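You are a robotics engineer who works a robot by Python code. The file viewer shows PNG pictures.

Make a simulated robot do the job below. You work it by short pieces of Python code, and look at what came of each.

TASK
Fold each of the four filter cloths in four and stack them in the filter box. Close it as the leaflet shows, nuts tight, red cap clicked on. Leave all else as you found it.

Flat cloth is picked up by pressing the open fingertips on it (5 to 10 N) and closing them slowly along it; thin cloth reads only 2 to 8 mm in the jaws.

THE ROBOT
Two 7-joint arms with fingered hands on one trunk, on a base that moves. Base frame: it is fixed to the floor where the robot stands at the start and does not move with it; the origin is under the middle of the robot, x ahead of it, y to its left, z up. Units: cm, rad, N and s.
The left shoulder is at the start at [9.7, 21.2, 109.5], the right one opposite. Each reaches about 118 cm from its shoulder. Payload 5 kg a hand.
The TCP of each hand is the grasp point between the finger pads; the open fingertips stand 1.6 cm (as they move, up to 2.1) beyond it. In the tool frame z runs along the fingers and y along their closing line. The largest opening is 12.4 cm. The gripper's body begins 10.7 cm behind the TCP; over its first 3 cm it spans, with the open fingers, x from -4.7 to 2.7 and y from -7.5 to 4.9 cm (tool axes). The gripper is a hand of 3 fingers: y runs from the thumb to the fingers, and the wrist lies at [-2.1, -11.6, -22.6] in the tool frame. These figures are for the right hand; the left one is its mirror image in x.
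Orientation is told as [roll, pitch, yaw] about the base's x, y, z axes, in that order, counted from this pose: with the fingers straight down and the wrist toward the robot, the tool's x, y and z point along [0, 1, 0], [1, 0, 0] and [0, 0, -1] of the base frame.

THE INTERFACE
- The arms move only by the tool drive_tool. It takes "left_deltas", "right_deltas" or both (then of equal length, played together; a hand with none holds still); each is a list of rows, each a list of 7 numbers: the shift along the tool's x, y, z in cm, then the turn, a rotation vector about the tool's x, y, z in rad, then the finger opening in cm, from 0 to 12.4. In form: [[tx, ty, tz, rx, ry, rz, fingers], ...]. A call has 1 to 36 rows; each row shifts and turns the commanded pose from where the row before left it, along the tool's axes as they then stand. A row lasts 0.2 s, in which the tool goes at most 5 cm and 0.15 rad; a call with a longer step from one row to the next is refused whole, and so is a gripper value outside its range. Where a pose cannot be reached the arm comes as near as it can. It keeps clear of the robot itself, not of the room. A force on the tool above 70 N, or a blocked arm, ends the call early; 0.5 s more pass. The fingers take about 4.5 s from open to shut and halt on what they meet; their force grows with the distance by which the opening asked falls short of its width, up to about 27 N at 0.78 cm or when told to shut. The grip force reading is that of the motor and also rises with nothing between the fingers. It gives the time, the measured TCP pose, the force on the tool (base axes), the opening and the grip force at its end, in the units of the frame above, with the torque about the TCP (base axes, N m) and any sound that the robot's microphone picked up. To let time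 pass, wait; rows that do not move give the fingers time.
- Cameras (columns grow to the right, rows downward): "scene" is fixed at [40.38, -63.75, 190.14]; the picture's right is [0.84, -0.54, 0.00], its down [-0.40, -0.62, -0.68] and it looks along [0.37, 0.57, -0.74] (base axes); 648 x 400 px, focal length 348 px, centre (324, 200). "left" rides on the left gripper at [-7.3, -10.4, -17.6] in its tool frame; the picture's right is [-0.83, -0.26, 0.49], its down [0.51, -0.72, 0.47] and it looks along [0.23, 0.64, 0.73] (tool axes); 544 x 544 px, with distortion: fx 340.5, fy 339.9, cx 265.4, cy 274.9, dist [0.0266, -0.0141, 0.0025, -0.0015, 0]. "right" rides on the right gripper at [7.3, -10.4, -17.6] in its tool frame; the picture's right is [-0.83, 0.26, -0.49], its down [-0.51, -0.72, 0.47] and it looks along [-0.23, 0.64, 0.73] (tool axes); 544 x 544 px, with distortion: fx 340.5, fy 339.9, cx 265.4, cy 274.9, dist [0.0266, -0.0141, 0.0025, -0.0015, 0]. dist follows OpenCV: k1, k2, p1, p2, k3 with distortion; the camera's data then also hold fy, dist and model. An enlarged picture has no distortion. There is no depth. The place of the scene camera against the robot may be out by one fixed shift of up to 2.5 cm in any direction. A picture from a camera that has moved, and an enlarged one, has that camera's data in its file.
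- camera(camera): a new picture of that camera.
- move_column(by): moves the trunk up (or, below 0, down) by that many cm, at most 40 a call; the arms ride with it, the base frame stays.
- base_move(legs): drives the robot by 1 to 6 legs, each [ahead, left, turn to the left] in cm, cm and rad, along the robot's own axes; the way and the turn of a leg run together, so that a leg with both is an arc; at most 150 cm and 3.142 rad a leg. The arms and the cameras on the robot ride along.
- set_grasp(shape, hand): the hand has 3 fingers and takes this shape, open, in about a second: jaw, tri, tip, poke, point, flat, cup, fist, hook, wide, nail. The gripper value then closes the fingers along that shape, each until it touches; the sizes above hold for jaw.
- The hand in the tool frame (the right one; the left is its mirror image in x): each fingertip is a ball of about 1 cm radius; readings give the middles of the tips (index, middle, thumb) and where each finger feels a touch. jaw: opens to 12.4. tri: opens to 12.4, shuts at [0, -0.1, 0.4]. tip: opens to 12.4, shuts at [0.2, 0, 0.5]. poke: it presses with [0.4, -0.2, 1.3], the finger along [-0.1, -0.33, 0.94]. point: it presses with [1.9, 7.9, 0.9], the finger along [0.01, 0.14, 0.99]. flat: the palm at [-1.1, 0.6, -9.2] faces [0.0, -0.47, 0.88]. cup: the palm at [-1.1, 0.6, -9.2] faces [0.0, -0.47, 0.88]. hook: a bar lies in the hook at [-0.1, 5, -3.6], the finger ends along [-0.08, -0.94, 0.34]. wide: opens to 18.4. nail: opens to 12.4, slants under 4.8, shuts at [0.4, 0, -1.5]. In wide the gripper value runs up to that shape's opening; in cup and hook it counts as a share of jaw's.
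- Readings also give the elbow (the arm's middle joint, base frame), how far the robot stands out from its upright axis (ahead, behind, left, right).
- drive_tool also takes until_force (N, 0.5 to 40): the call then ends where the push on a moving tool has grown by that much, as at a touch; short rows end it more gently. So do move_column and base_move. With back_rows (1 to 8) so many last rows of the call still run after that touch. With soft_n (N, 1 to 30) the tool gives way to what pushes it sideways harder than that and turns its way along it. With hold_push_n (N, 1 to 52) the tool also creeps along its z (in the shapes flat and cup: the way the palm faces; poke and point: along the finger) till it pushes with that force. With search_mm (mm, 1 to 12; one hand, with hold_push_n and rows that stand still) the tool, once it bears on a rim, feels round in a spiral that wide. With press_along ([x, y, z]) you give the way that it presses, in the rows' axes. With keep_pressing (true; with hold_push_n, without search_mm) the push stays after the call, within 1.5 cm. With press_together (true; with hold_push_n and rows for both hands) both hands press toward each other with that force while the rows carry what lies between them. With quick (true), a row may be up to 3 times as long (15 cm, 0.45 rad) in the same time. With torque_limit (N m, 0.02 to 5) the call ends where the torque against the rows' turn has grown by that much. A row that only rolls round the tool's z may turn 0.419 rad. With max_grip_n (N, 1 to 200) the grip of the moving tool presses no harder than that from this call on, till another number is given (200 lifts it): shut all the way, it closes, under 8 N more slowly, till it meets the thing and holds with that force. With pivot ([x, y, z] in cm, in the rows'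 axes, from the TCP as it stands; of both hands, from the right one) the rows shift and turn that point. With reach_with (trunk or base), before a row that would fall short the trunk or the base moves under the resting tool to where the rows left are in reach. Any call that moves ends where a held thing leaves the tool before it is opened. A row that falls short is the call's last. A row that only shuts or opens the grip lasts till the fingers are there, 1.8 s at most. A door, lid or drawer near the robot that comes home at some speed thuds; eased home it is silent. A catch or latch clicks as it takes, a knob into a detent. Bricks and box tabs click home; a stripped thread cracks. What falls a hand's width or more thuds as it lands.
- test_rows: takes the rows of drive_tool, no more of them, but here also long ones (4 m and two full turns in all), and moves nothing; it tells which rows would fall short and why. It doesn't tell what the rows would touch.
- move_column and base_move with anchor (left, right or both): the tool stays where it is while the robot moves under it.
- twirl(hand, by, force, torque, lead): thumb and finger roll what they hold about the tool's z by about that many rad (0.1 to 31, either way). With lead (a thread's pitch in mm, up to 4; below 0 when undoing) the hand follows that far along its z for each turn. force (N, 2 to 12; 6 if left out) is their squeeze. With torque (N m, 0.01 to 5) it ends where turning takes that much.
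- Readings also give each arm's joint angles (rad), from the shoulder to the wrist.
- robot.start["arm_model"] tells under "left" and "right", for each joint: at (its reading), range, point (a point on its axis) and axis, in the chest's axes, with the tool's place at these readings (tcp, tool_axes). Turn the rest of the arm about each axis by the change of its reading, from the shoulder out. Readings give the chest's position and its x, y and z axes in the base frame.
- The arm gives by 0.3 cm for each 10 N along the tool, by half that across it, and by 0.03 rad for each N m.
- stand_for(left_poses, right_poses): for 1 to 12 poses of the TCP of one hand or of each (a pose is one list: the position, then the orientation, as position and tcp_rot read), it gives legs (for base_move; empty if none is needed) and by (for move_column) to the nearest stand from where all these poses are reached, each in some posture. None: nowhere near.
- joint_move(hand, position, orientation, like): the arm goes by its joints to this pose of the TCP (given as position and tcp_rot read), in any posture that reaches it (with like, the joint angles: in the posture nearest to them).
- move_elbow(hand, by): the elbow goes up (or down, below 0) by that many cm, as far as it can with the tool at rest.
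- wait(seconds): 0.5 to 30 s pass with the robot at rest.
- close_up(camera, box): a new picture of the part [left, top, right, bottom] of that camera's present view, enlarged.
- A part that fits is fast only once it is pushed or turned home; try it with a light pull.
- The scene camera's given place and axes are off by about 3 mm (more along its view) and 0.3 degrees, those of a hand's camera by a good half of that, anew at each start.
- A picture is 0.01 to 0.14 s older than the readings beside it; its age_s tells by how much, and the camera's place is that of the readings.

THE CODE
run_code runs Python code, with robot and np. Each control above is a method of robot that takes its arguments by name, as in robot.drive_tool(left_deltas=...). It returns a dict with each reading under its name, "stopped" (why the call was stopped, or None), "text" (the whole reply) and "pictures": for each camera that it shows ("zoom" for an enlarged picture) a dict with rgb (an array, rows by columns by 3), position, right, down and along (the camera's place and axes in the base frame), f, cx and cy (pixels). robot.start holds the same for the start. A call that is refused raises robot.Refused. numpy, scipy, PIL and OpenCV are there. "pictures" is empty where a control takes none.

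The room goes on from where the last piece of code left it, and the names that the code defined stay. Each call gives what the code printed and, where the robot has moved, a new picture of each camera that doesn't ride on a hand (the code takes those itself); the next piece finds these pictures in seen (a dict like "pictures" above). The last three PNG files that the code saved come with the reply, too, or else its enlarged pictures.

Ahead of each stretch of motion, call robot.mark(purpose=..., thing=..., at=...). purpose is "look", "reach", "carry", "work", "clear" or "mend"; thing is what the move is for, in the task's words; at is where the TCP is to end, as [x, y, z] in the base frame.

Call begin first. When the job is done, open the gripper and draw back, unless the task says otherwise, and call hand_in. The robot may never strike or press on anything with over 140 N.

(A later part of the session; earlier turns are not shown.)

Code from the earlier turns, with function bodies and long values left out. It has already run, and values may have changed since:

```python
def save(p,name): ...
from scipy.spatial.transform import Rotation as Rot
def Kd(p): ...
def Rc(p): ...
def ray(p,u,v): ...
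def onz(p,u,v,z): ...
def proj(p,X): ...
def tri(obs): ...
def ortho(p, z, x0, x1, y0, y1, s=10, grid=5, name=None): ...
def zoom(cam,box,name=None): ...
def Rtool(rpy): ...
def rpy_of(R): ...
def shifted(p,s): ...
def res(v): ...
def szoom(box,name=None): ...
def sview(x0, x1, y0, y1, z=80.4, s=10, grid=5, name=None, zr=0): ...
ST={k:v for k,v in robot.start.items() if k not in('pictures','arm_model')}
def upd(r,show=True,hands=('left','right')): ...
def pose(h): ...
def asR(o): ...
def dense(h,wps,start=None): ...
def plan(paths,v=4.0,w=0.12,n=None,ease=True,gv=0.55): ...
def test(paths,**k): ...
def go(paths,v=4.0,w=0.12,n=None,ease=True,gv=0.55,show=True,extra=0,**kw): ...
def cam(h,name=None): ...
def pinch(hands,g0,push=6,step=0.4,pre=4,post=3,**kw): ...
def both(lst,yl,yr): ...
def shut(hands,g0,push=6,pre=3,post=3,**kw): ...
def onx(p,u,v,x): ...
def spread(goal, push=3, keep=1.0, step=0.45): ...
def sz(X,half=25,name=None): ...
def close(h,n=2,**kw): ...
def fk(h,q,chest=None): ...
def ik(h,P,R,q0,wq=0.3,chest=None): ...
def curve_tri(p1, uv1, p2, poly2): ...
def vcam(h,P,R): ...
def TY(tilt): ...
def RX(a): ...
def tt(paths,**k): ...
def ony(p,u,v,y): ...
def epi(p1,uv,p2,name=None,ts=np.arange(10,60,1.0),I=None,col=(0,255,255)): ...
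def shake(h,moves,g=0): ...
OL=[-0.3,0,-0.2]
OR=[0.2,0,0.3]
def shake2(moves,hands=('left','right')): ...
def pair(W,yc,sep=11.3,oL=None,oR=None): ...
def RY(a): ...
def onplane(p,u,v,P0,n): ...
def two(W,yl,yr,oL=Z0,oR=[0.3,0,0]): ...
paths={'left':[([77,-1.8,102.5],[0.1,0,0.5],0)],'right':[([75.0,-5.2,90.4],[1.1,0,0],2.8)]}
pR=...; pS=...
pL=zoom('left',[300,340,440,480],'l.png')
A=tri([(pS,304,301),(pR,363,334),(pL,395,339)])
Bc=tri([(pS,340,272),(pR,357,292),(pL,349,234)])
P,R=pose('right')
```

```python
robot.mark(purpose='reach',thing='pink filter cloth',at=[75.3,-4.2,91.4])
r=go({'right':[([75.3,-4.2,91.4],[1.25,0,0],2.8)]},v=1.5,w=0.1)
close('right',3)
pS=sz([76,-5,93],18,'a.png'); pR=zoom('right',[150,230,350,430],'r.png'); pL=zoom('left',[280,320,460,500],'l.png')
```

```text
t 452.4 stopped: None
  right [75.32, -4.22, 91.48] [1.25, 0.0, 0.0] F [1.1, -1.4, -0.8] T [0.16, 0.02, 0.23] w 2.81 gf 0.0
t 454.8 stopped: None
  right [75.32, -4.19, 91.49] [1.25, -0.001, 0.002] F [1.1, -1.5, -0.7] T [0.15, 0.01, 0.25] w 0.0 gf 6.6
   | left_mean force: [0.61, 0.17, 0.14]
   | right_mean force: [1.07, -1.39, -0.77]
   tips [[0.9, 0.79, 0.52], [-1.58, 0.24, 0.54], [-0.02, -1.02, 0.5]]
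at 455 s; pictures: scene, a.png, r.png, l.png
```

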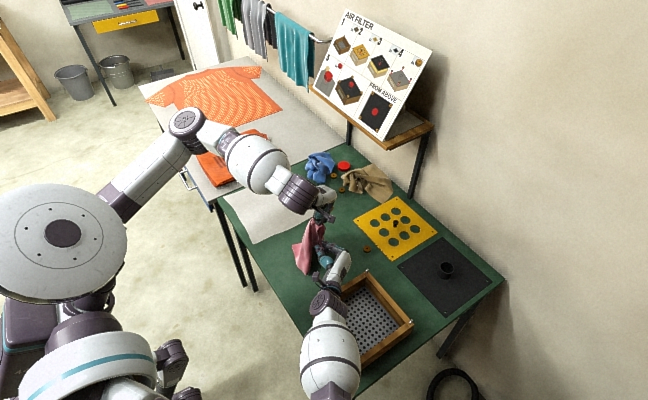

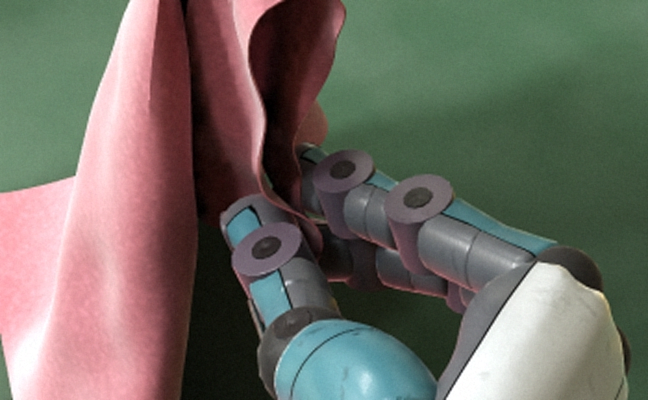

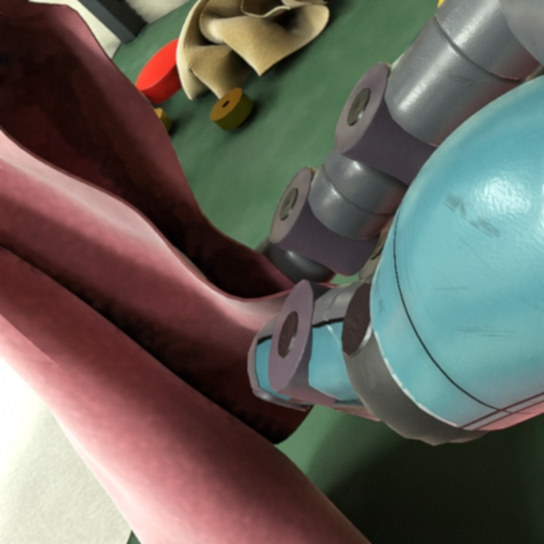

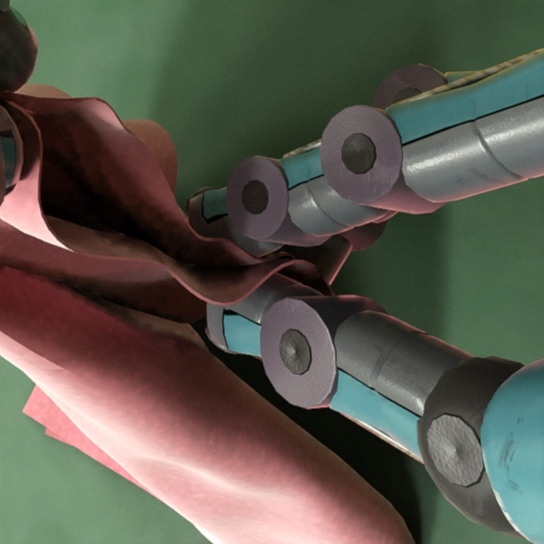

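```python
paths={'left':[([76,-2,108],[-0.05,0,0.25],0),([74,-3,114],[-0.22,0,0],0),([72,-5,117],OL,0)],
       'right':[([75,-8.3,98.7],[1.0,0,0.1],0),([73.7,-13.2,109.2],[0.6,0,0.2],0),([72,-16.3,117],OR,0)]}
if tt(paths,v=2.5):
    d=np.linalg.norm(plan.trace['left'][0]-plan.trace['right'][0],axis=1);print(d)
    robot.mark(purpose='carry',thing='pink filter cloth',at=[72,-16.3,117])
    r=go(paths,v=2.5,extra=2)
    pS=sz([72,-10,102],36,'a.png'); pR=cam('right','r.png'); pL=cam('left','l.png')
```

```text
13 every row is in reach
[11.42 11.38 11.34 11.29 11.23 11.22 11.22 11.24 11.29 11.29 11.26 11.27
 11.3 ]
t 458.0 stopped: None
  left [71.99, -5.1, 116.98] [-0.299, 0.004, -0.201] F [0.6, -0.7, 0.5] T [-0.02, 0.15, -0.07] w 0.0 gf 6.5
  right [72.02, -16.37, 116.95] [0.202, 0.0, 0.295] F [0.1, 0.9, -0.5] T [0.0, 0.02, -0.03] w 0.0 gf 6.5
   | left_mean force: [0.36, -0.72, 0.5]
   | right_mean force: [0.22, 0.55, -0.29]
at 459 s; pictures: scene, a.png, r.png, l.png
```

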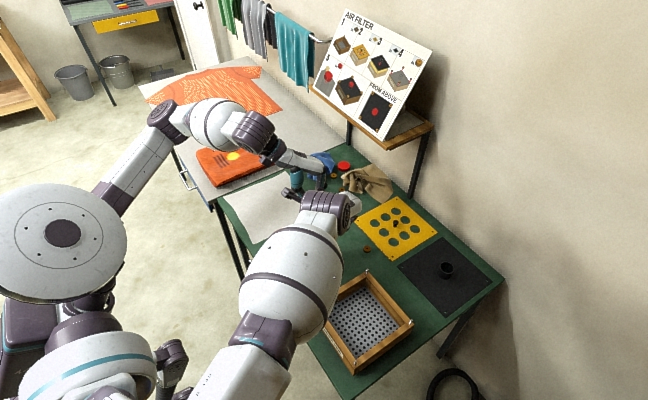

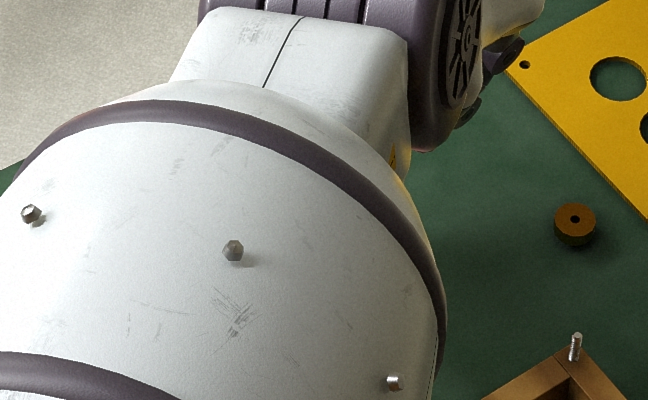

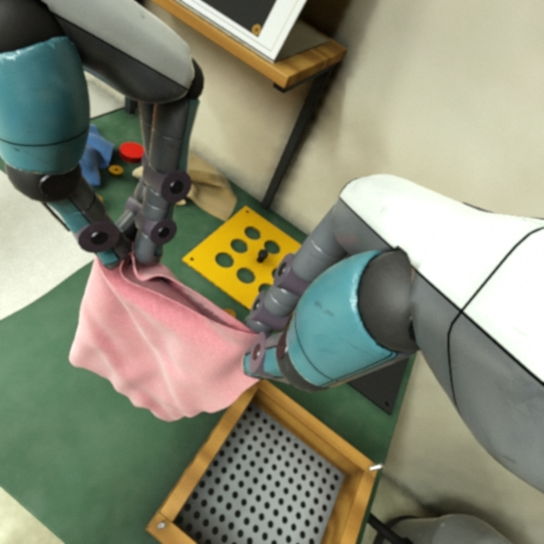

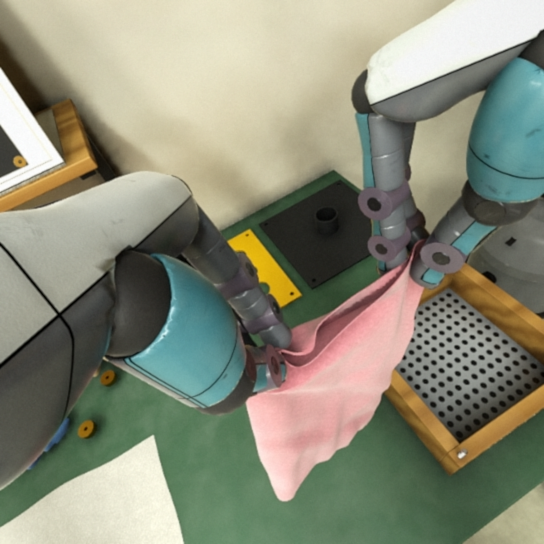

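```python
pR=zoom('right',[50,230,280,460],'r.png'); pL=zoom('left',[220,230,500,510],'l.png')
pR0=cam('right');pL0=cam('left')
print(tri([(pL0,285,500),(pR0,70,362)]))
for X in ([72,-3,89],[72,-18,89],[72,-10,89]): print(proj(pR,X),proj(pL,X))
```

```text
(array([68.67,  0.75, 92.15]), [0.37, 0.37])
[[153.43 335.84]] [[158.58 434.49]]
[[367.64 514.75]] [[350.46 311.55]]
[[251.35 417.63]] [[250.13 375.83]]
at 459 s; pictures: r.png, l.png
```

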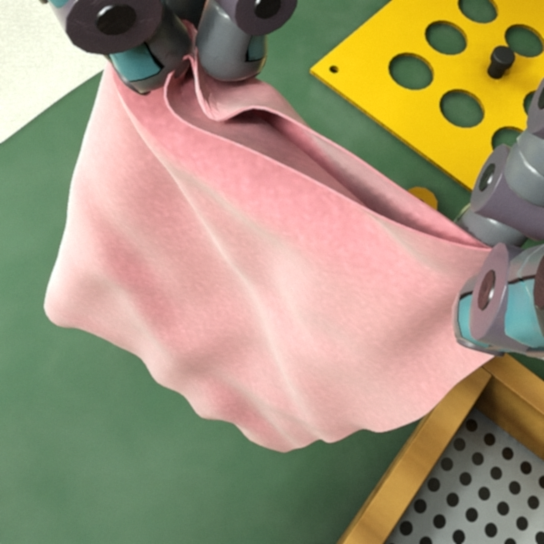

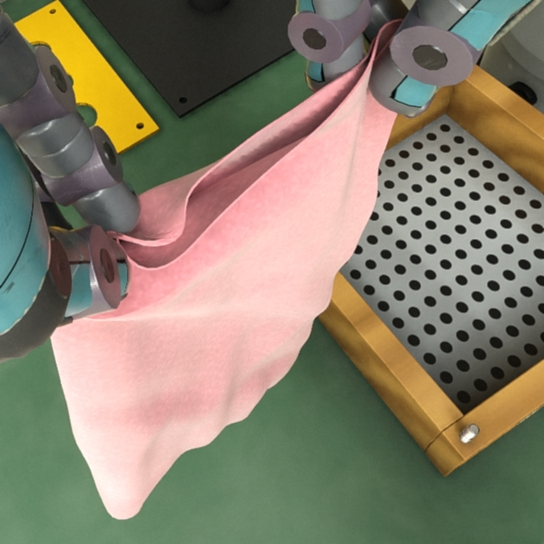

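```python
polyL=[(125,520),(150,495),(185,452),(210,445),(228,424),(250,415),(270,388),(295,360),(318,315),(333,280),(360,240),(378,180),(392,120)]
for uv in [(50,315),(90,332),(130,352),(160,382),(200,414),(240,425),(285,450),(330,440),(380,431),(430,412),(480,370)]:
    print(uv,curve_tri(pR,uv,pL,polyL))
```

```text
(50, 315) (array([67.9, -1.7, 98. ]), 0.0, array([151., 493.]))
(90, 332) (array([68.5, -3.3, 97.7]), 0.0, array([175., 465.]))
(130, 352) (array([ 67.1,  -7.7, 106.5]), 0.0, array([258., 404.]))
(160, 382) (array([ 67.9,  -8. , 101.8]), 0.0, array([257., 406.]))
(200, 414) (array([69.2, -9. , 95.7]), 0.0, array([261., 400.]))
(240, 425) (array([ 69.3, -11. ,  98.4]), 0.0, array([291., 365.]))
(285, 450) (array([ 70.6, -12.9,  94.2]), 0.0, array([302., 347.]))
(330, 440) (array([ 70.9, -14.4,  99.2]), 0.0, array([325., 299.]))
(380, 431) (array([ 70.9, -15.9, 104.5]), 0.01, array([357., 245.]))
(430, 412) (array([ 71.3, -16.9, 107.9]), 0.0, array([374., 192.]))
(480, 370) (array([ 71.5, -17.2, 112.6]), 0.02, array([390., 128.]))
at 459 s; pictures: none, as the robot has not moved
```

```python
def pair2(W,yc,sep=11.2,lag=1.6,g=0):
    # W: (x,z,pitch,a): a = direction from the hands along the cloth, 0 = down, + toward -x
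    L=[];R_=[]
    for x,z,p,a in W:
        Rp=RY(p);d=np.array([-np.sin(a),0,-np.cos(a)])*lag/2
        L.append((np.array([x,yc+sep/2,z])+d,Rp@Rtool(OL),g));R_.append((np.array([x,yc-sep/2,z])-d,Rp@Rtool(OR),g))
    return {'left':L,'right':R_}
a=pair2([(71,118,0,0)],-21);b=pair2([(70,117.5,0,0)],-28.5);c=pair2([(69.3,111,0,0)],-29.6)
paths={h:a[h]+b[h]+c[h] for h in a}
if tt(paths,v=2.2):
    robot.mark(purpose='carry',thing='pink filter cloth',at=[69.3,-35.2,111.8])
    r=go(paths,v=2.2,extra=3)
    pS=sz([72,-29,90],40,'a.png'); pR=cam('right','r.png'); pL=cam('left','l.png')
```

```text
13 every row is in reach
t 462.7 stopped: None
  left [69.21, -23.96, 110.19] [-0.297, -0.005, -0.201] F [0.7, -2.1, 1.0] T [-0.05, 0.15, -0.06] w 0.0 gf 6.6
  right [69.38, -35.12, 111.83] [0.203, 0.002, 0.304] F [0.4, 2.1, -1.3] T [0.01, 0.03, -0.01] w 0.0 gf 7.0
   | left_mean force: [0.64, -2.23, 1.11]
   | right_mean force: [0.19, 2.31, -1.24]
at 463 s; pictures: scene, a.png, r.png, l.png
```

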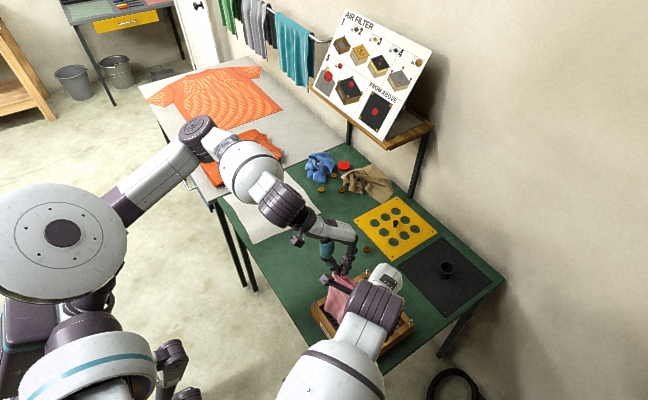

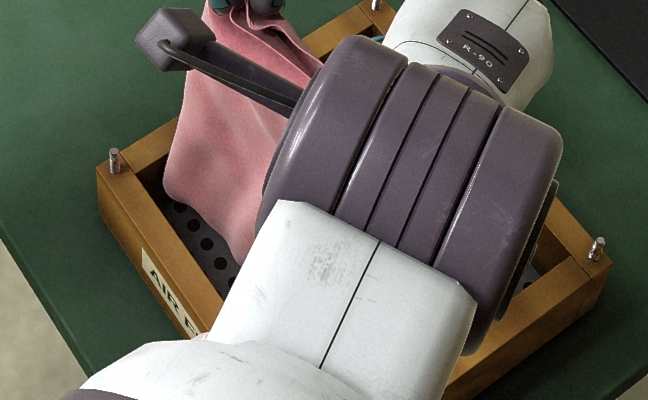

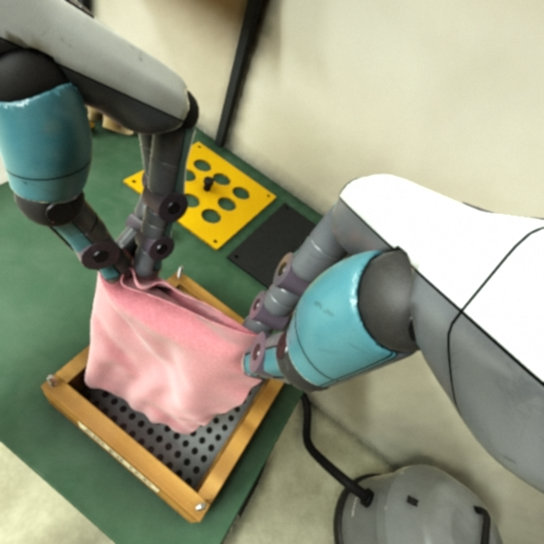

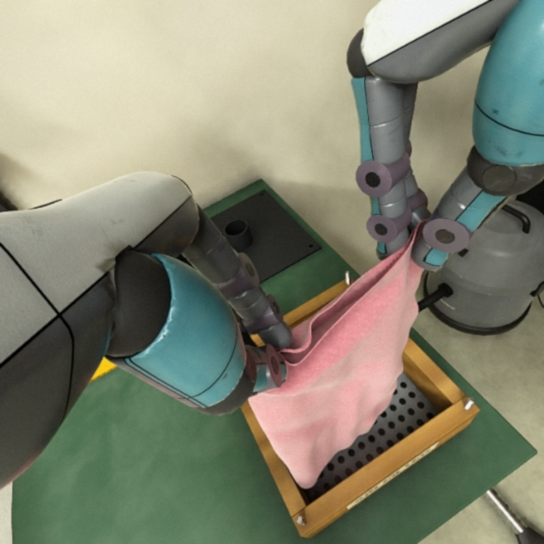

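```python
print(tri([(pS,170,195),(pL,308,488),(pR,87,385)]))
print(curve_tri(pR,(185,432),pL,[(330,460),(352,445),(370,428),(390,405),(402,370)]))
print(onz(pR,185,432,83),onz(pR,185,432,85))
pR=zoom('right',[60,260,280,480],'r.png'); pL=zoom('left',[230,270,460,500],'l.png')
```

```text
(array([ 66.1 , -20.64,  83.22]), [0.24, 0.22, 0.28])
(array([ 67.7, -33.7,  90.7]), 0.01, array([394., 392.]))
[ 69.4  -33.56  83.  ] [ 68.94 -33.61  85.  ]
at 463 s; pictures: r.png, l.png
```

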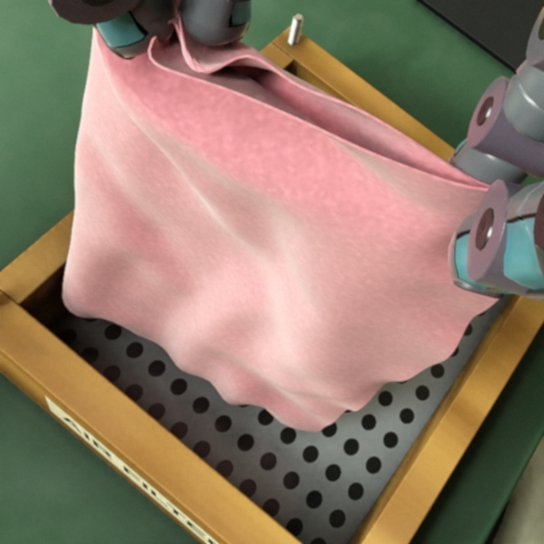

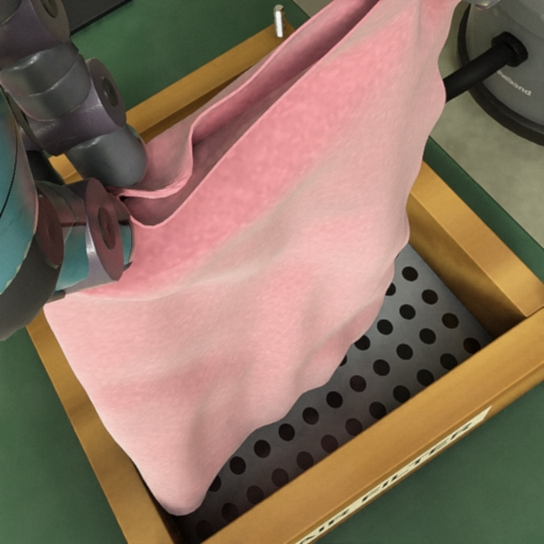

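```python
def pair3(W,sep=10.9,lag=1.6,g=0):
    # W: (x,yc,z,pitch,a,dx): a = direction from the hands along the cloth (0 down, + toward -x); dx = left ahead of right
    L=[];R_=[]
    for x,yc,z,p,a,dx in W:
        yaw=-np.arcsin(dx/sep);Rz=Rot.from_rotvec([0,0,yaw]).as_matrix()
        d=Rz@(np.array([-np.sin(a),0,-np.cos(a)])*lag/2+[0,sep/2,0]);C=np.array([x,yc,z])
        L.append((C+d,Rz@RY(p)@Rtool(OL),g));R_.append((C-d,Rz@RY(p)@Rtool(OR),g))
    return {'left':L,'right':R_}
paths=pair3([(67.4,-30.6,110.2,0,0,2.2),(67.6,-30.7,109.2,0.05,0,2.2),(70.3,-30.7,107.9,0.12,0.1,1.8),(74.2,-30.6,105.5,0.2,0.2,1.0),(78,-30.4,101.6,0.2,0.2,0.3),(80.3,-30.2,97.5,0.1,0.1,0)])
if tt(paths,v=1.4):
    robot.mark(purpose='work',thing='pink filter cloth',at=[80.3,-35.6,98.3])
    r=go(paths,v=1.4,extra=1)
    pS=sz([72,-29,88],36,'a.png'); pR=cam('right','r.png'); pL=cam('left','l.png')
```

```text
18 every row is in reach
t 467.1 stopped: None
  left [80.22, -24.79, 96.69] [-0.321, 0.105, -0.202] F [0.9, -0.9, 1.1] T [-0.03, 0.19, -0.09] w 0.0 gf 6.7
  right [80.4, -35.74, 98.31] [0.225, 0.098, 0.304] F [0.3, 1.0, -0.7] T [0.0, 0.06, 0.0] w 0.0 gf 6.8
at 467 s; pictures: scene, a.png, r.png, l.png
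```

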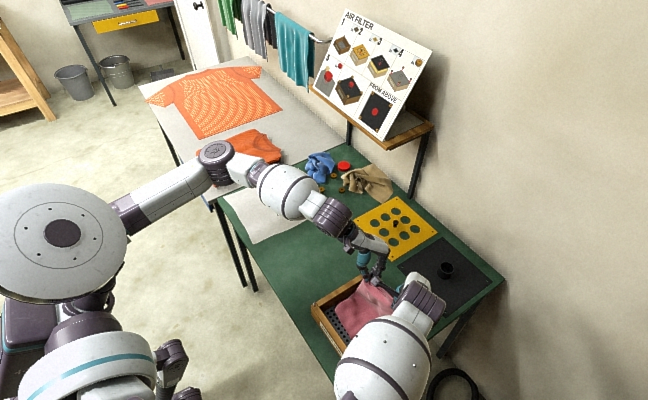

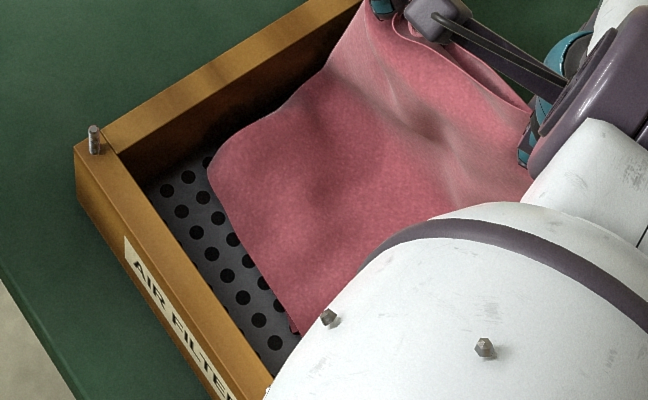

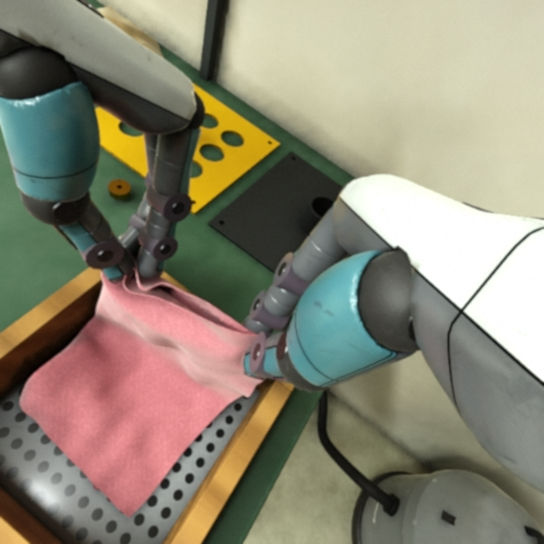

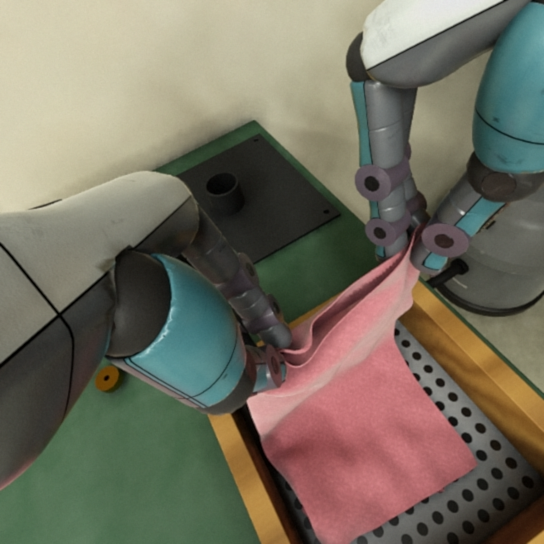

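```python
print(onz(pR,130,515,81.9),onz(pL,477,466,81.9),onz(pR,20,400,82.3),onz(pS,210,170,82.3))
ortho(pR,81.9,60,88,-44,-15,18,'r.png'); ortho(pL,81.9,60,88,-44,-15,18,'l.png'); zoom('right',[0,290,250,540],'a.png')
```

```text
[ 68.78 -35.21  81.9 ] [ 68.14 -35.26  81.9 ] [ 69.6  -21.63  82.3 ] [ 69.34 -21.83  82.3 ]
Traceback (most recent call last):
  File "code154", line 2, in <module>
    ortho(pR,81.9,60,88,-44,-15,18,'r.png'); ortho(pL,81.9,60,88,-44,-15,18,'l.png'); zoom('right',[0,290,250,540],'a.png')
    ~~~~~^^^^^^^^^^^^^^^^^^^^^^^^^^^^^^^^^^
  File "code4", line 42, in ortho
    for x in np.arange(np.ceil(x0/grid)*grid,x1,grid):
                               ~~^~~~~
TypeError: unsupported operand type(s) for /: 'int' and 'str'
at 467 s; pictures: none, as the robot has not moved
```

```python
ortho(pR,81.9,60,88,-44,-15,s=18,name='r.png'); ortho(pL,81.9,60,88,-44,-15,s=18,name='l.png'); zoom('right',[0,290,250,540],'a.png');0
```

```text
at 467 s; pictures: r.png, l.png, a.png
```

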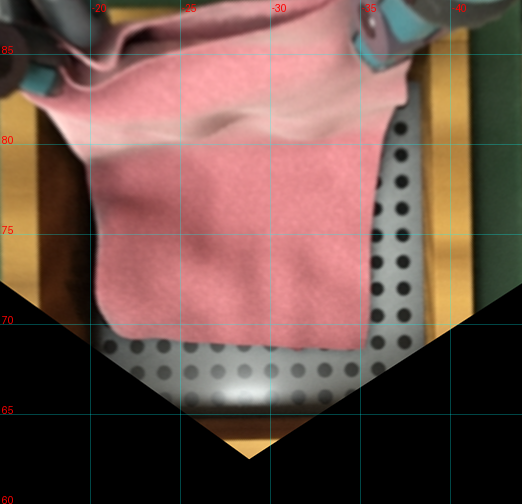

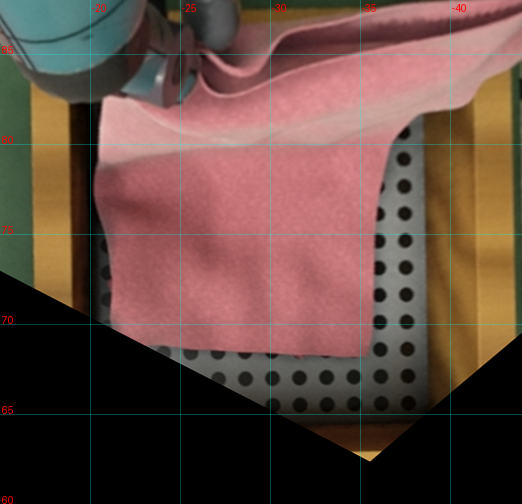

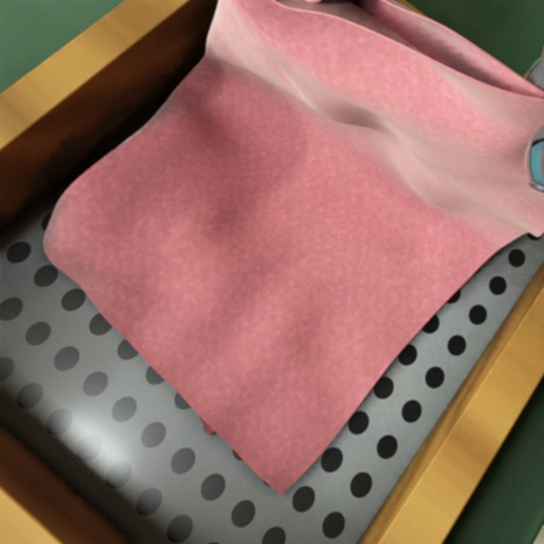

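```python
zoom('right',[50,440,160,540],'r.png'); zoom('left',[390,420,500,530],'l.png'); sz([70,-29,82],14,'a.png');0
```

```text
at 467 s; pictures: r.png, l.png, a.png
```

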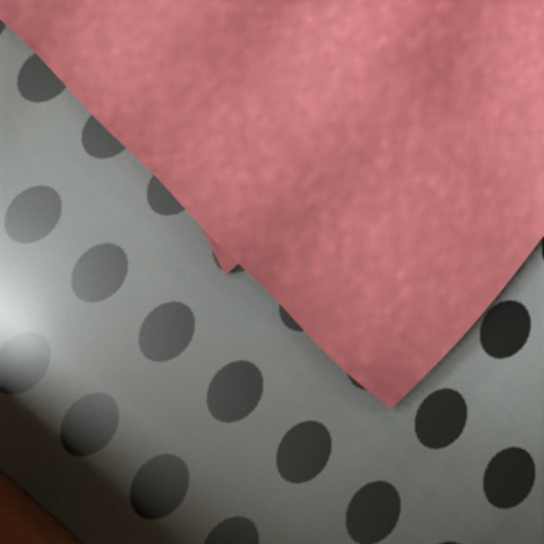

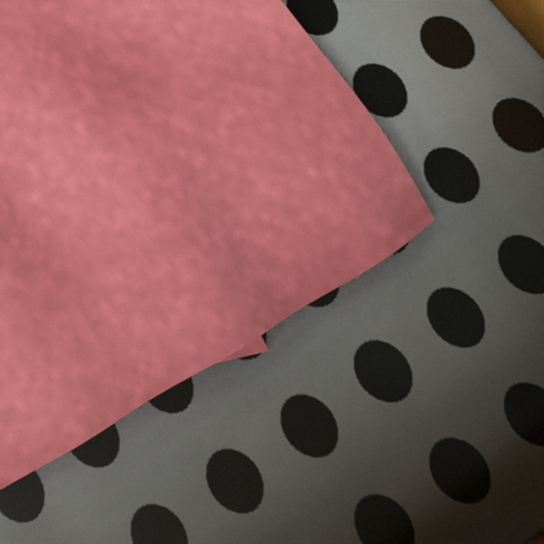

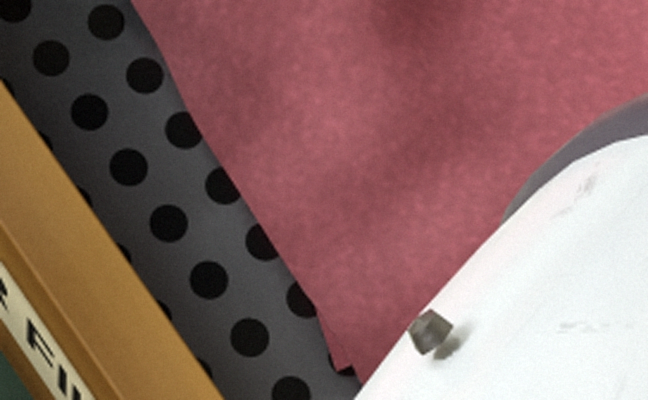

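```python
paths=pair3([(78,-30.5,103,0.15,0.15,0.3),(73,-31.5,109,0.08,0.1,1.0),(68.5,-33.3,112,0,0,1.6),(66.6,-33.8,111.6,0,0,2.0),(66.5,-33.6,110.3,0,0,2.0),(67.3,-32.3,109.2,0.05,0,2.0),(69.3,-31.0,107.9,0.12,0.1,1.7),(72.3,-30.8,104.8,0.2,0.2,1.0),(76,-30.7,100.7,0.2,0.2,0.3),(79,-30.5,96.8,0.1,0.1,0)])
if tt(paths,v=1.5):
    robot.mark(purpose='mend',thing='pink filter cloth',at=[79,-35.9,97.6])
    r=go(paths,v=1.5,extra=1)
    pS=sz([72,-29,85],26,'a.png'); pR=cam('right'); pL=cam('left','l.png'); ortho(pR,81.9,60,88,-44,-15,s=18,name='r.png')
```

```text
31 every row is in reach
t 474.0 stopped: None
  left [79.01, -25.01, 96.02] [-0.321, 0.096, -0.204] F [0.5, -1.1, 0.5] T [0.01, 0.11, -0.05] w 0.0 gf 7.8
  right [79.14, -35.91, 97.6] [0.232, 0.093, 0.298] F [0.5, 1.1, -0.8] T [-0.03, 0.08, 0.01] w 0.0 gf 7.0
at 474 s; pictures: scene, a.png, l.png, r.png
```

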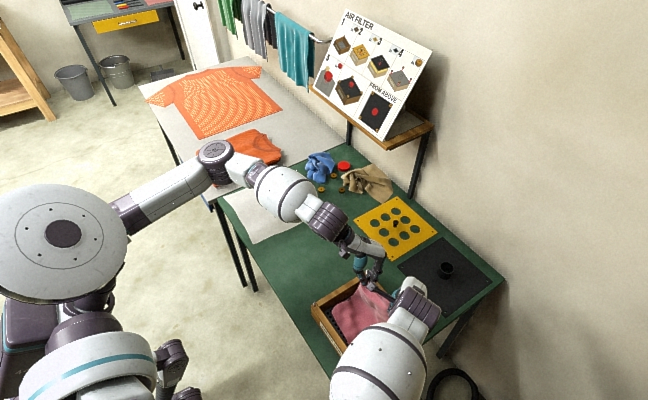

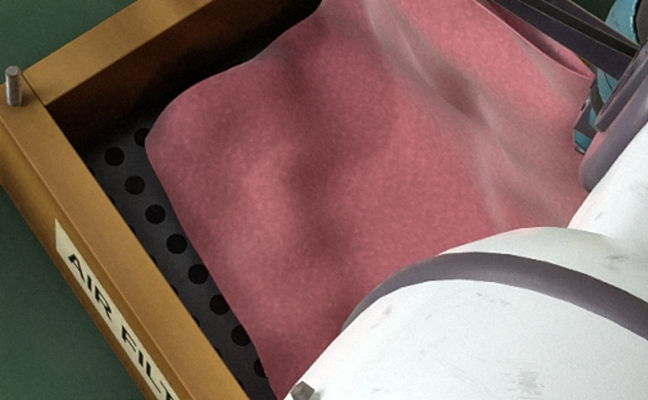

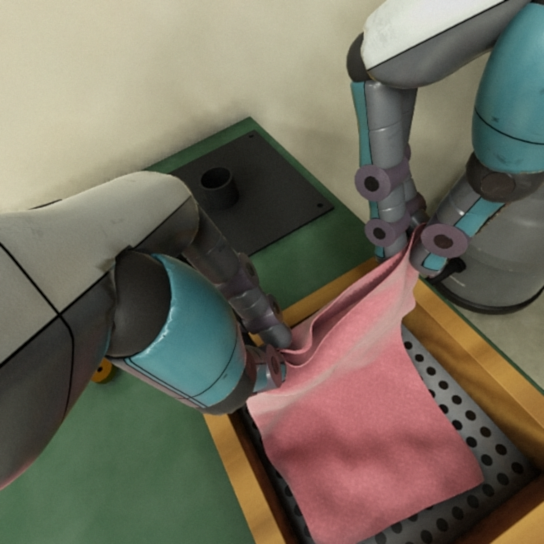

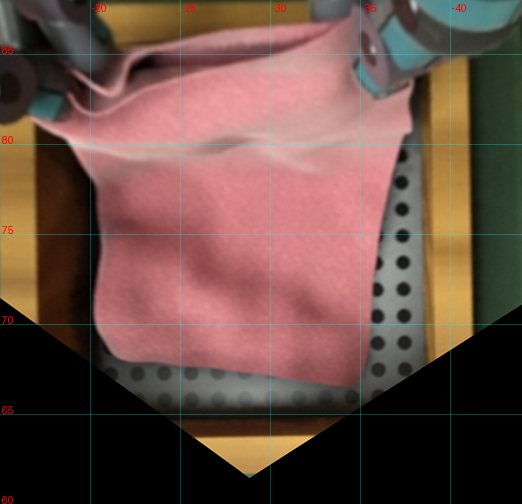

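```python
a=zoom('right',[0,330,210,540],'r.png'); b=zoom('left',[290,350,490,544],'l.png'); sz([69,-31,82],16,'a.png');0
```

```text
at 474 s; pictures: r.png, l.png, a.png
```

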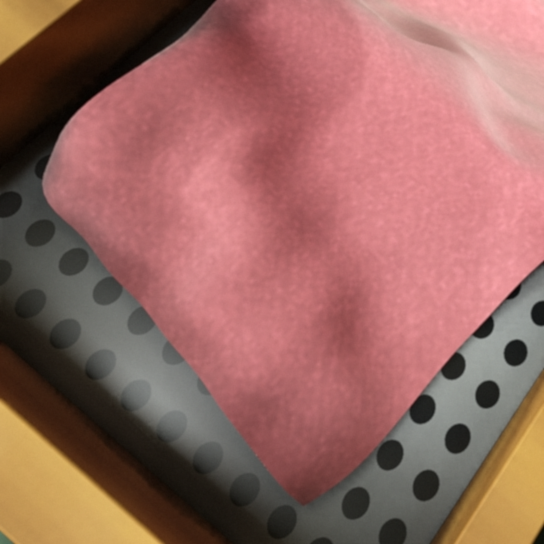

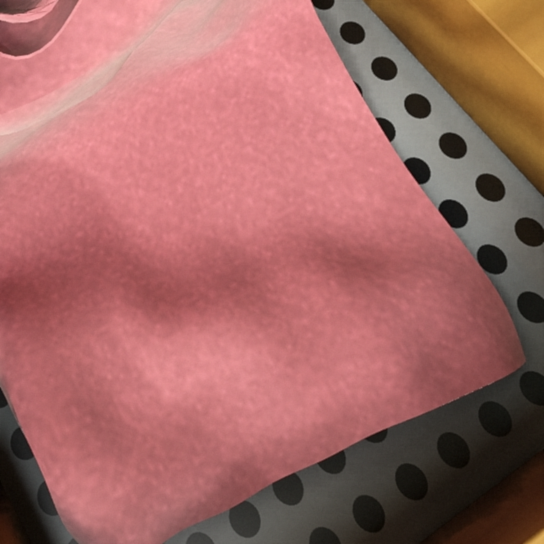

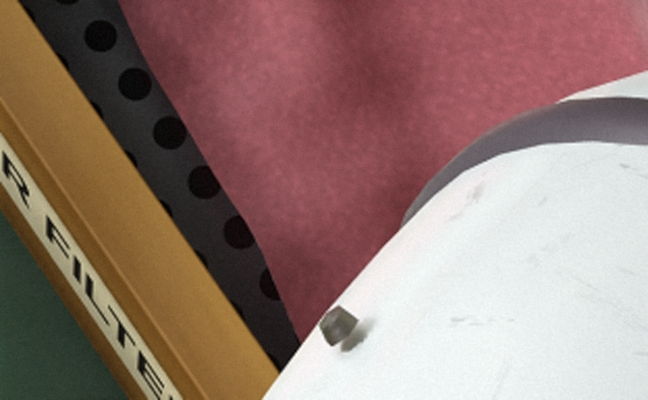

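```python
paths=pair3([(79,-30.6,103,0.05,0.05,0.5),(79.3,-30.8,109,0,0,1.2),(80.5,-31,111.6,0,0,2.0),(82.2,-31,111.2,0,0,2.5),(82.3,-31,110.0,0,0,2.5),(81.6,-31,109.1,-0.05,0,2.5),(79,-31,107.9,-0.12,-0.1,2.0),(75.1,-30.9,105.5,-0.2,-0.2,1.2),(71.3,-30.7,101.6,-0.2,-0.2,0.4),(68.3,-30.5,97.5,-0.1,-0.1,0)])
if tt(paths,v=1.5):
    robot.mark(purpose='mend',thing='pink filter cloth',at=[68.3,-35.9,98.3])
    r=go(paths,v=1.5,extra=1)
    pS=sz([75,-29,85],30,'a.png'); pR=cam('right','r.png'); pL=cam('left','l.png')
```

```text
28 every row is in reach
t 480.0 stopped: None
  left [68.36, -25.06, 96.75] [-0.276, -0.101, -0.201] F [0.4, -0.8, 0.4] T [-0.05, 0.09, -0.07] w 0.0 gf 7.0
  right [68.19, -35.92, 98.29] [0.171, -0.094, 0.305] F [0.4, 0.8, -0.4] T [0.02, 0.07, 0.02] w 0.0 gf 7.1
at 480 s; pictures: scene, a.png, r.png, l.png
```

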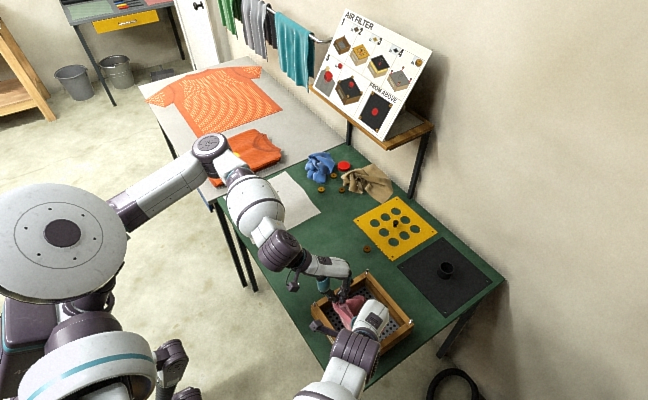

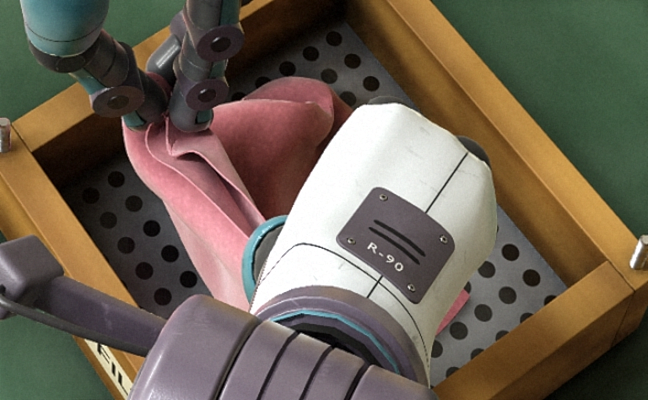

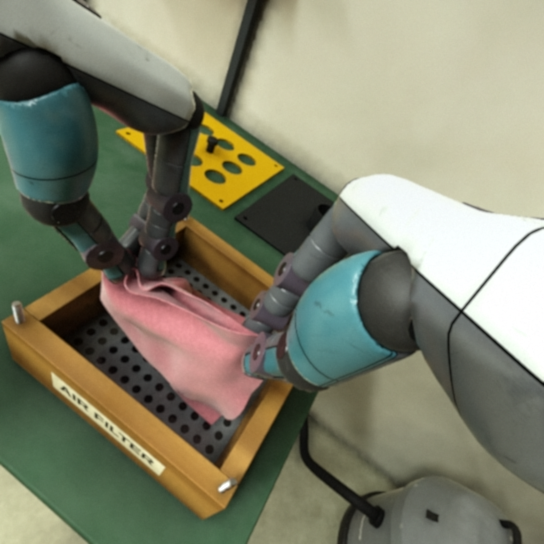

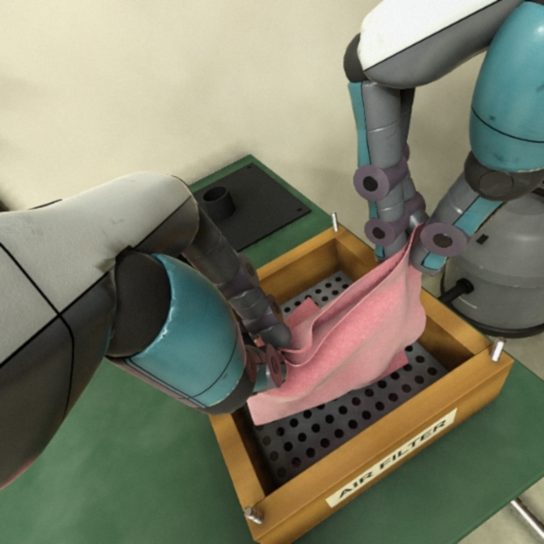

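```python
paths=pair3([(70,-30.7,104,-0.05,0,0),(71.5,-31,112,0,0,0),(69,-31.2,117.5,0,0,0),(63,-31.3,118,0,0,0),(58.5,-31.3,117,0,0,0)])
if tt(paths,v=2.2):
    robot.mark(purpose='mend',thing='pink filter cloth',at=[58.5,-36.7,117.8])
    r=go(paths,v=2.2,extra=4)
    pS=sz([60,-29,100],45,'a.png'); pR=cam('right','r.png'); pL=cam('left','l.png')
```

```text
16 every row is in reach
t 484.2 stopped: None
  left [58.52, -25.82, 116.15] [-0.302, 0.002, -0.199] F [0.7, -0.4, 0.6] T [-0.07, 0.15, -0.11] w 0.0 gf 6.7
  right [58.46, -36.71, 117.78] [0.197, -0.004, 0.299] F [0.4, 0.6, -0.7] T [0.05, 0.04, 0.01] w 0.0 gf 7.2
   | left_mean force: [0.68, -0.57, 0.5]
   | right_mean force: [0.25, 0.68, -0.74]
at 485 s; pictures: scene, a.png, r.png, l.png
```

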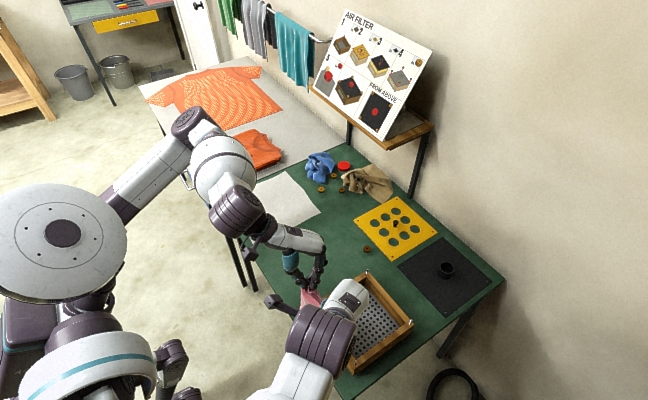

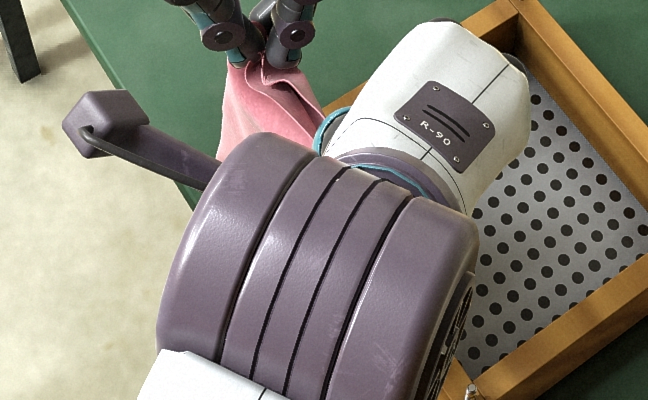

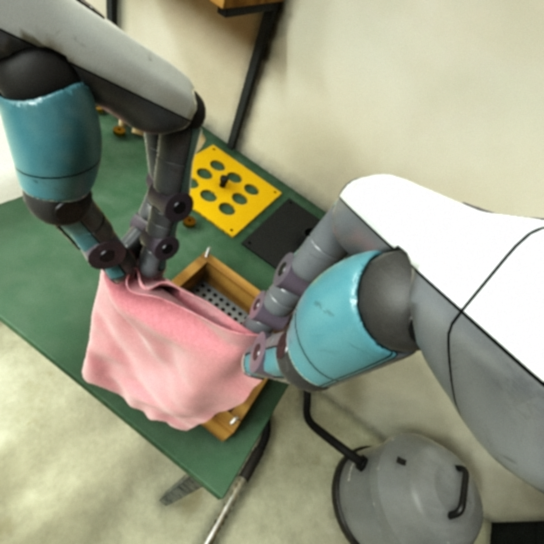

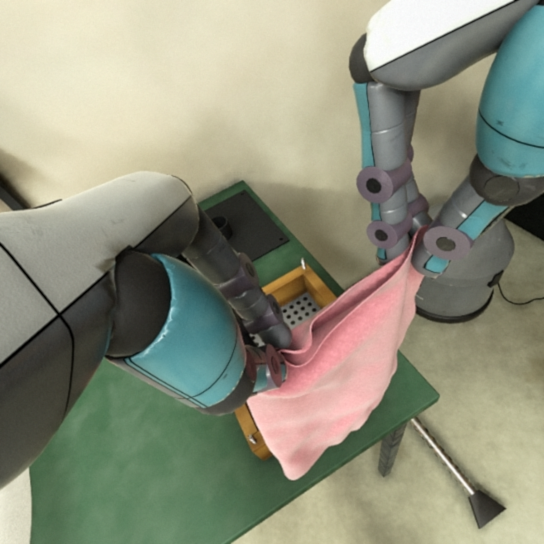

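```python
paths=pair3([(58.6,-31.2,111.3,0,0,0),(63.5,-31.1,110.2,0.05,0,0),(70,-31,107.3,0.2,0.35,0),(76,-30.9,103,0.3,0.6,0),(80.5,-30.8,98,0.35,0.7,0),(83,-30.7,94.3,0.35,0.7,0)])
if tt(paths,v=1.8):
    robot.mark(purpose='work',thing='pink filter cloth',at=[83,-36.1,95])
    r=go(paths,v=1.8,extra=2)
    pS=sz([72,-29,87],36,'a.png'); pR=cam('right','r.png'); pL=cam('left','l.png')
```

```text
23 every row is in reach
t 490.8 stopped: None
  left [82.51, -25.27, 93.68] [-0.372, 0.339, -0.214] F [0.5, -0.6, 0.7] T [-0.02, 0.08, -0.03] w 0.0 gf 6.9
  right [83.46, -36.23, 94.86] [0.309, 0.332, 0.321] F [0.0, 0.5, -0.6] T [0.04, 0.05, 0.0] w 0.0 gf 6.8
   | left_mean force: [0.73, -0.61, 0.47]
   | right_mean force: [0.28, 0.86, -0.62]
at 491 s; pictures: scene, a.png, r.png, l.png
```

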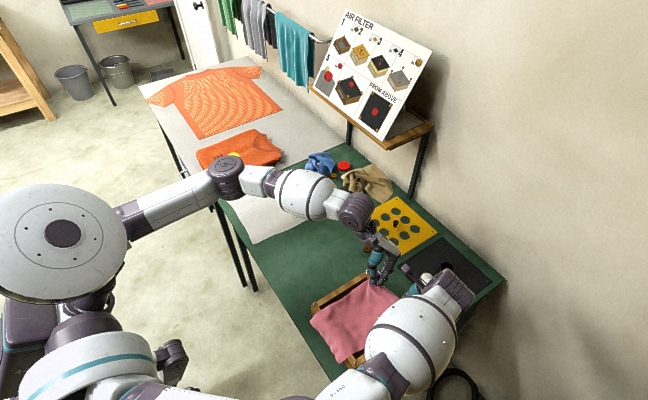

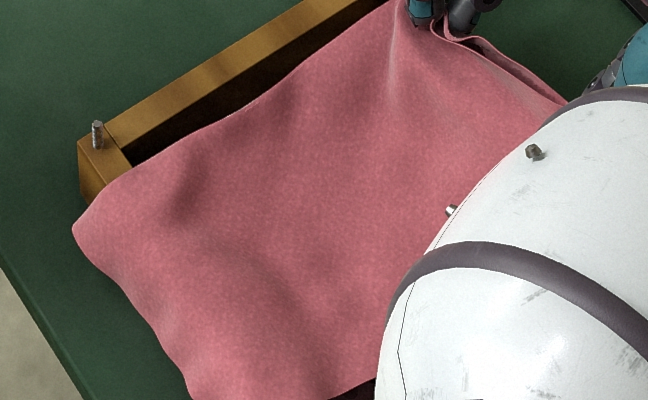

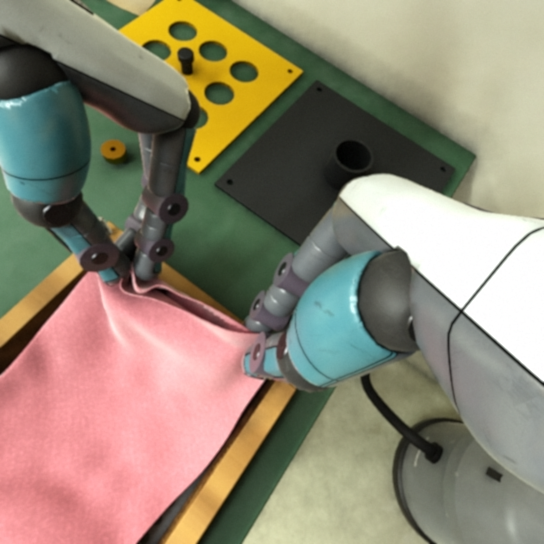

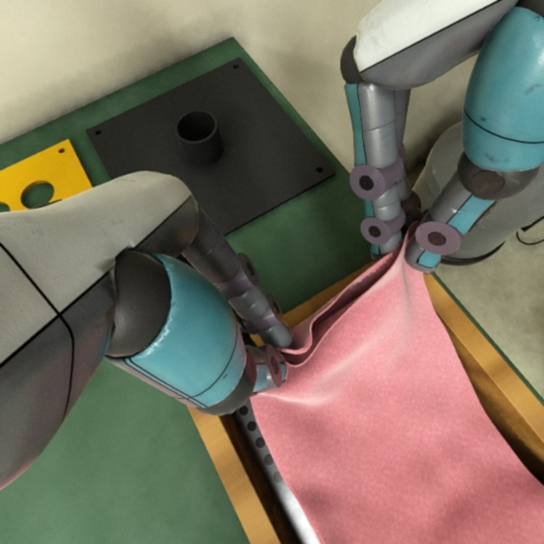

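```python
paths=pair3([(86.3,-30.6,92.4,0.4,0.9,0),(89.3,-30.5,91.4,0.45,1.1,0)])
if tt(paths,v=1.1):
    robot.mark(purpose='work',thing='pink filter cloth',at=[89.9,-36,91.8])
    r=go(paths,v=1.1,extra=3)
    pS=sz([72,-29,85],30,'a.png'); pR=cam('right','r.png'); pL=cam('left','l.png')
```

```text
9 every row is in reach
t 493.4 stopped: None
  left [88.58, -25.05, 91.05] [-0.395, 0.438, -0.22] F [0.8, -0.3, 0.3] T [-0.04, 0.13, -0.07] w 0.0 gf 7.2
  right [89.98, -36.01, 91.69] [0.338, 0.431, 0.326] F [0.3, 0.6, -0.5] T [-0.03, 0.11, 0.01] w 0.0 gf 6.9
   | left_mean force: [0.98, -0.41, 0.31]
   | right_mean force: [0.35, 0.43, -0.59]
at 493 s; pictures: scene, a.png, r.png, l.png
```

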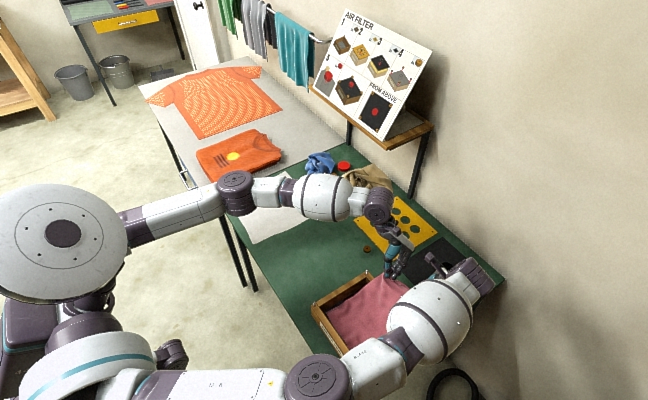

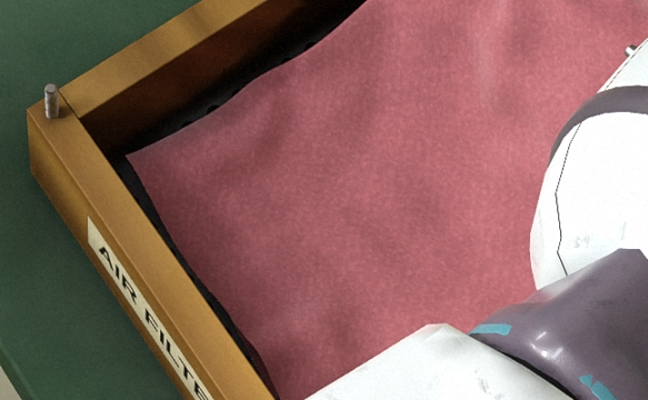

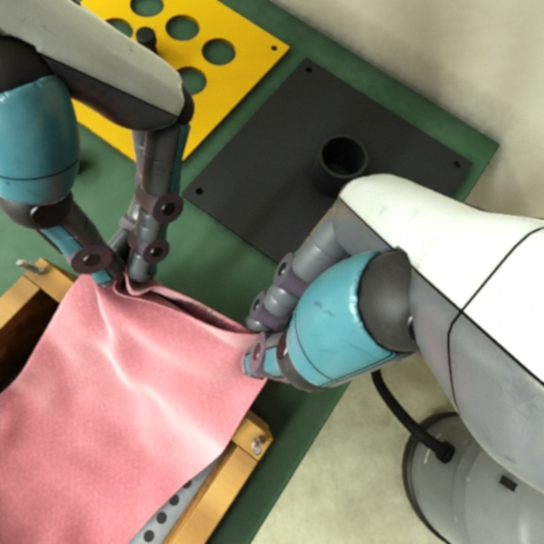

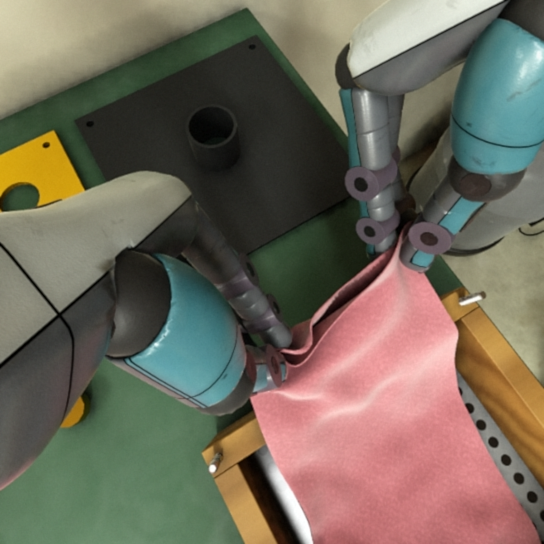

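```python
print(onz(pS,126,155,82.2))
paths=pair3([(85.5,-30.4,94.5,0.35,0.7,0),(80,-30.2,96.2,0.1,0.1,0),(77.5,-30.1,95.5,0,-0.2,0)])
if tt(paths,v=1.6):
    robot.mark(purpose='work',thing='pink filter cloth',at=[77.5,-35.5,96.3])
    r=go(paths,v=1.6,extra=1)
    pS=sz([72,-29,85],26,'a.png'); pR=cam('right'); pL=cam('left','l.png'); ortho(pR,81.9,60,88,-44,-15,s=18,name='r.png')
```

```text
[ 66.25 -20.85  82.2 ]
11 every row is in reach
t 496.2 stopped: None
  left [77.66, -24.67, 94.77] [-0.307, 0.009, -0.198] F [0.5, -0.9, 0.8] T [0.02, 0.14, -0.06] w 0.0 gf 7.0
  right [77.34, -35.5, 96.4] [0.203, 0.004, 0.299] F [0.4, 0.8, -0.7] T [0.01, 0.04, 0.0] w 0.0 gf 7.3
at 496 s; pictures: scene, a.png, l.png, r.png
```

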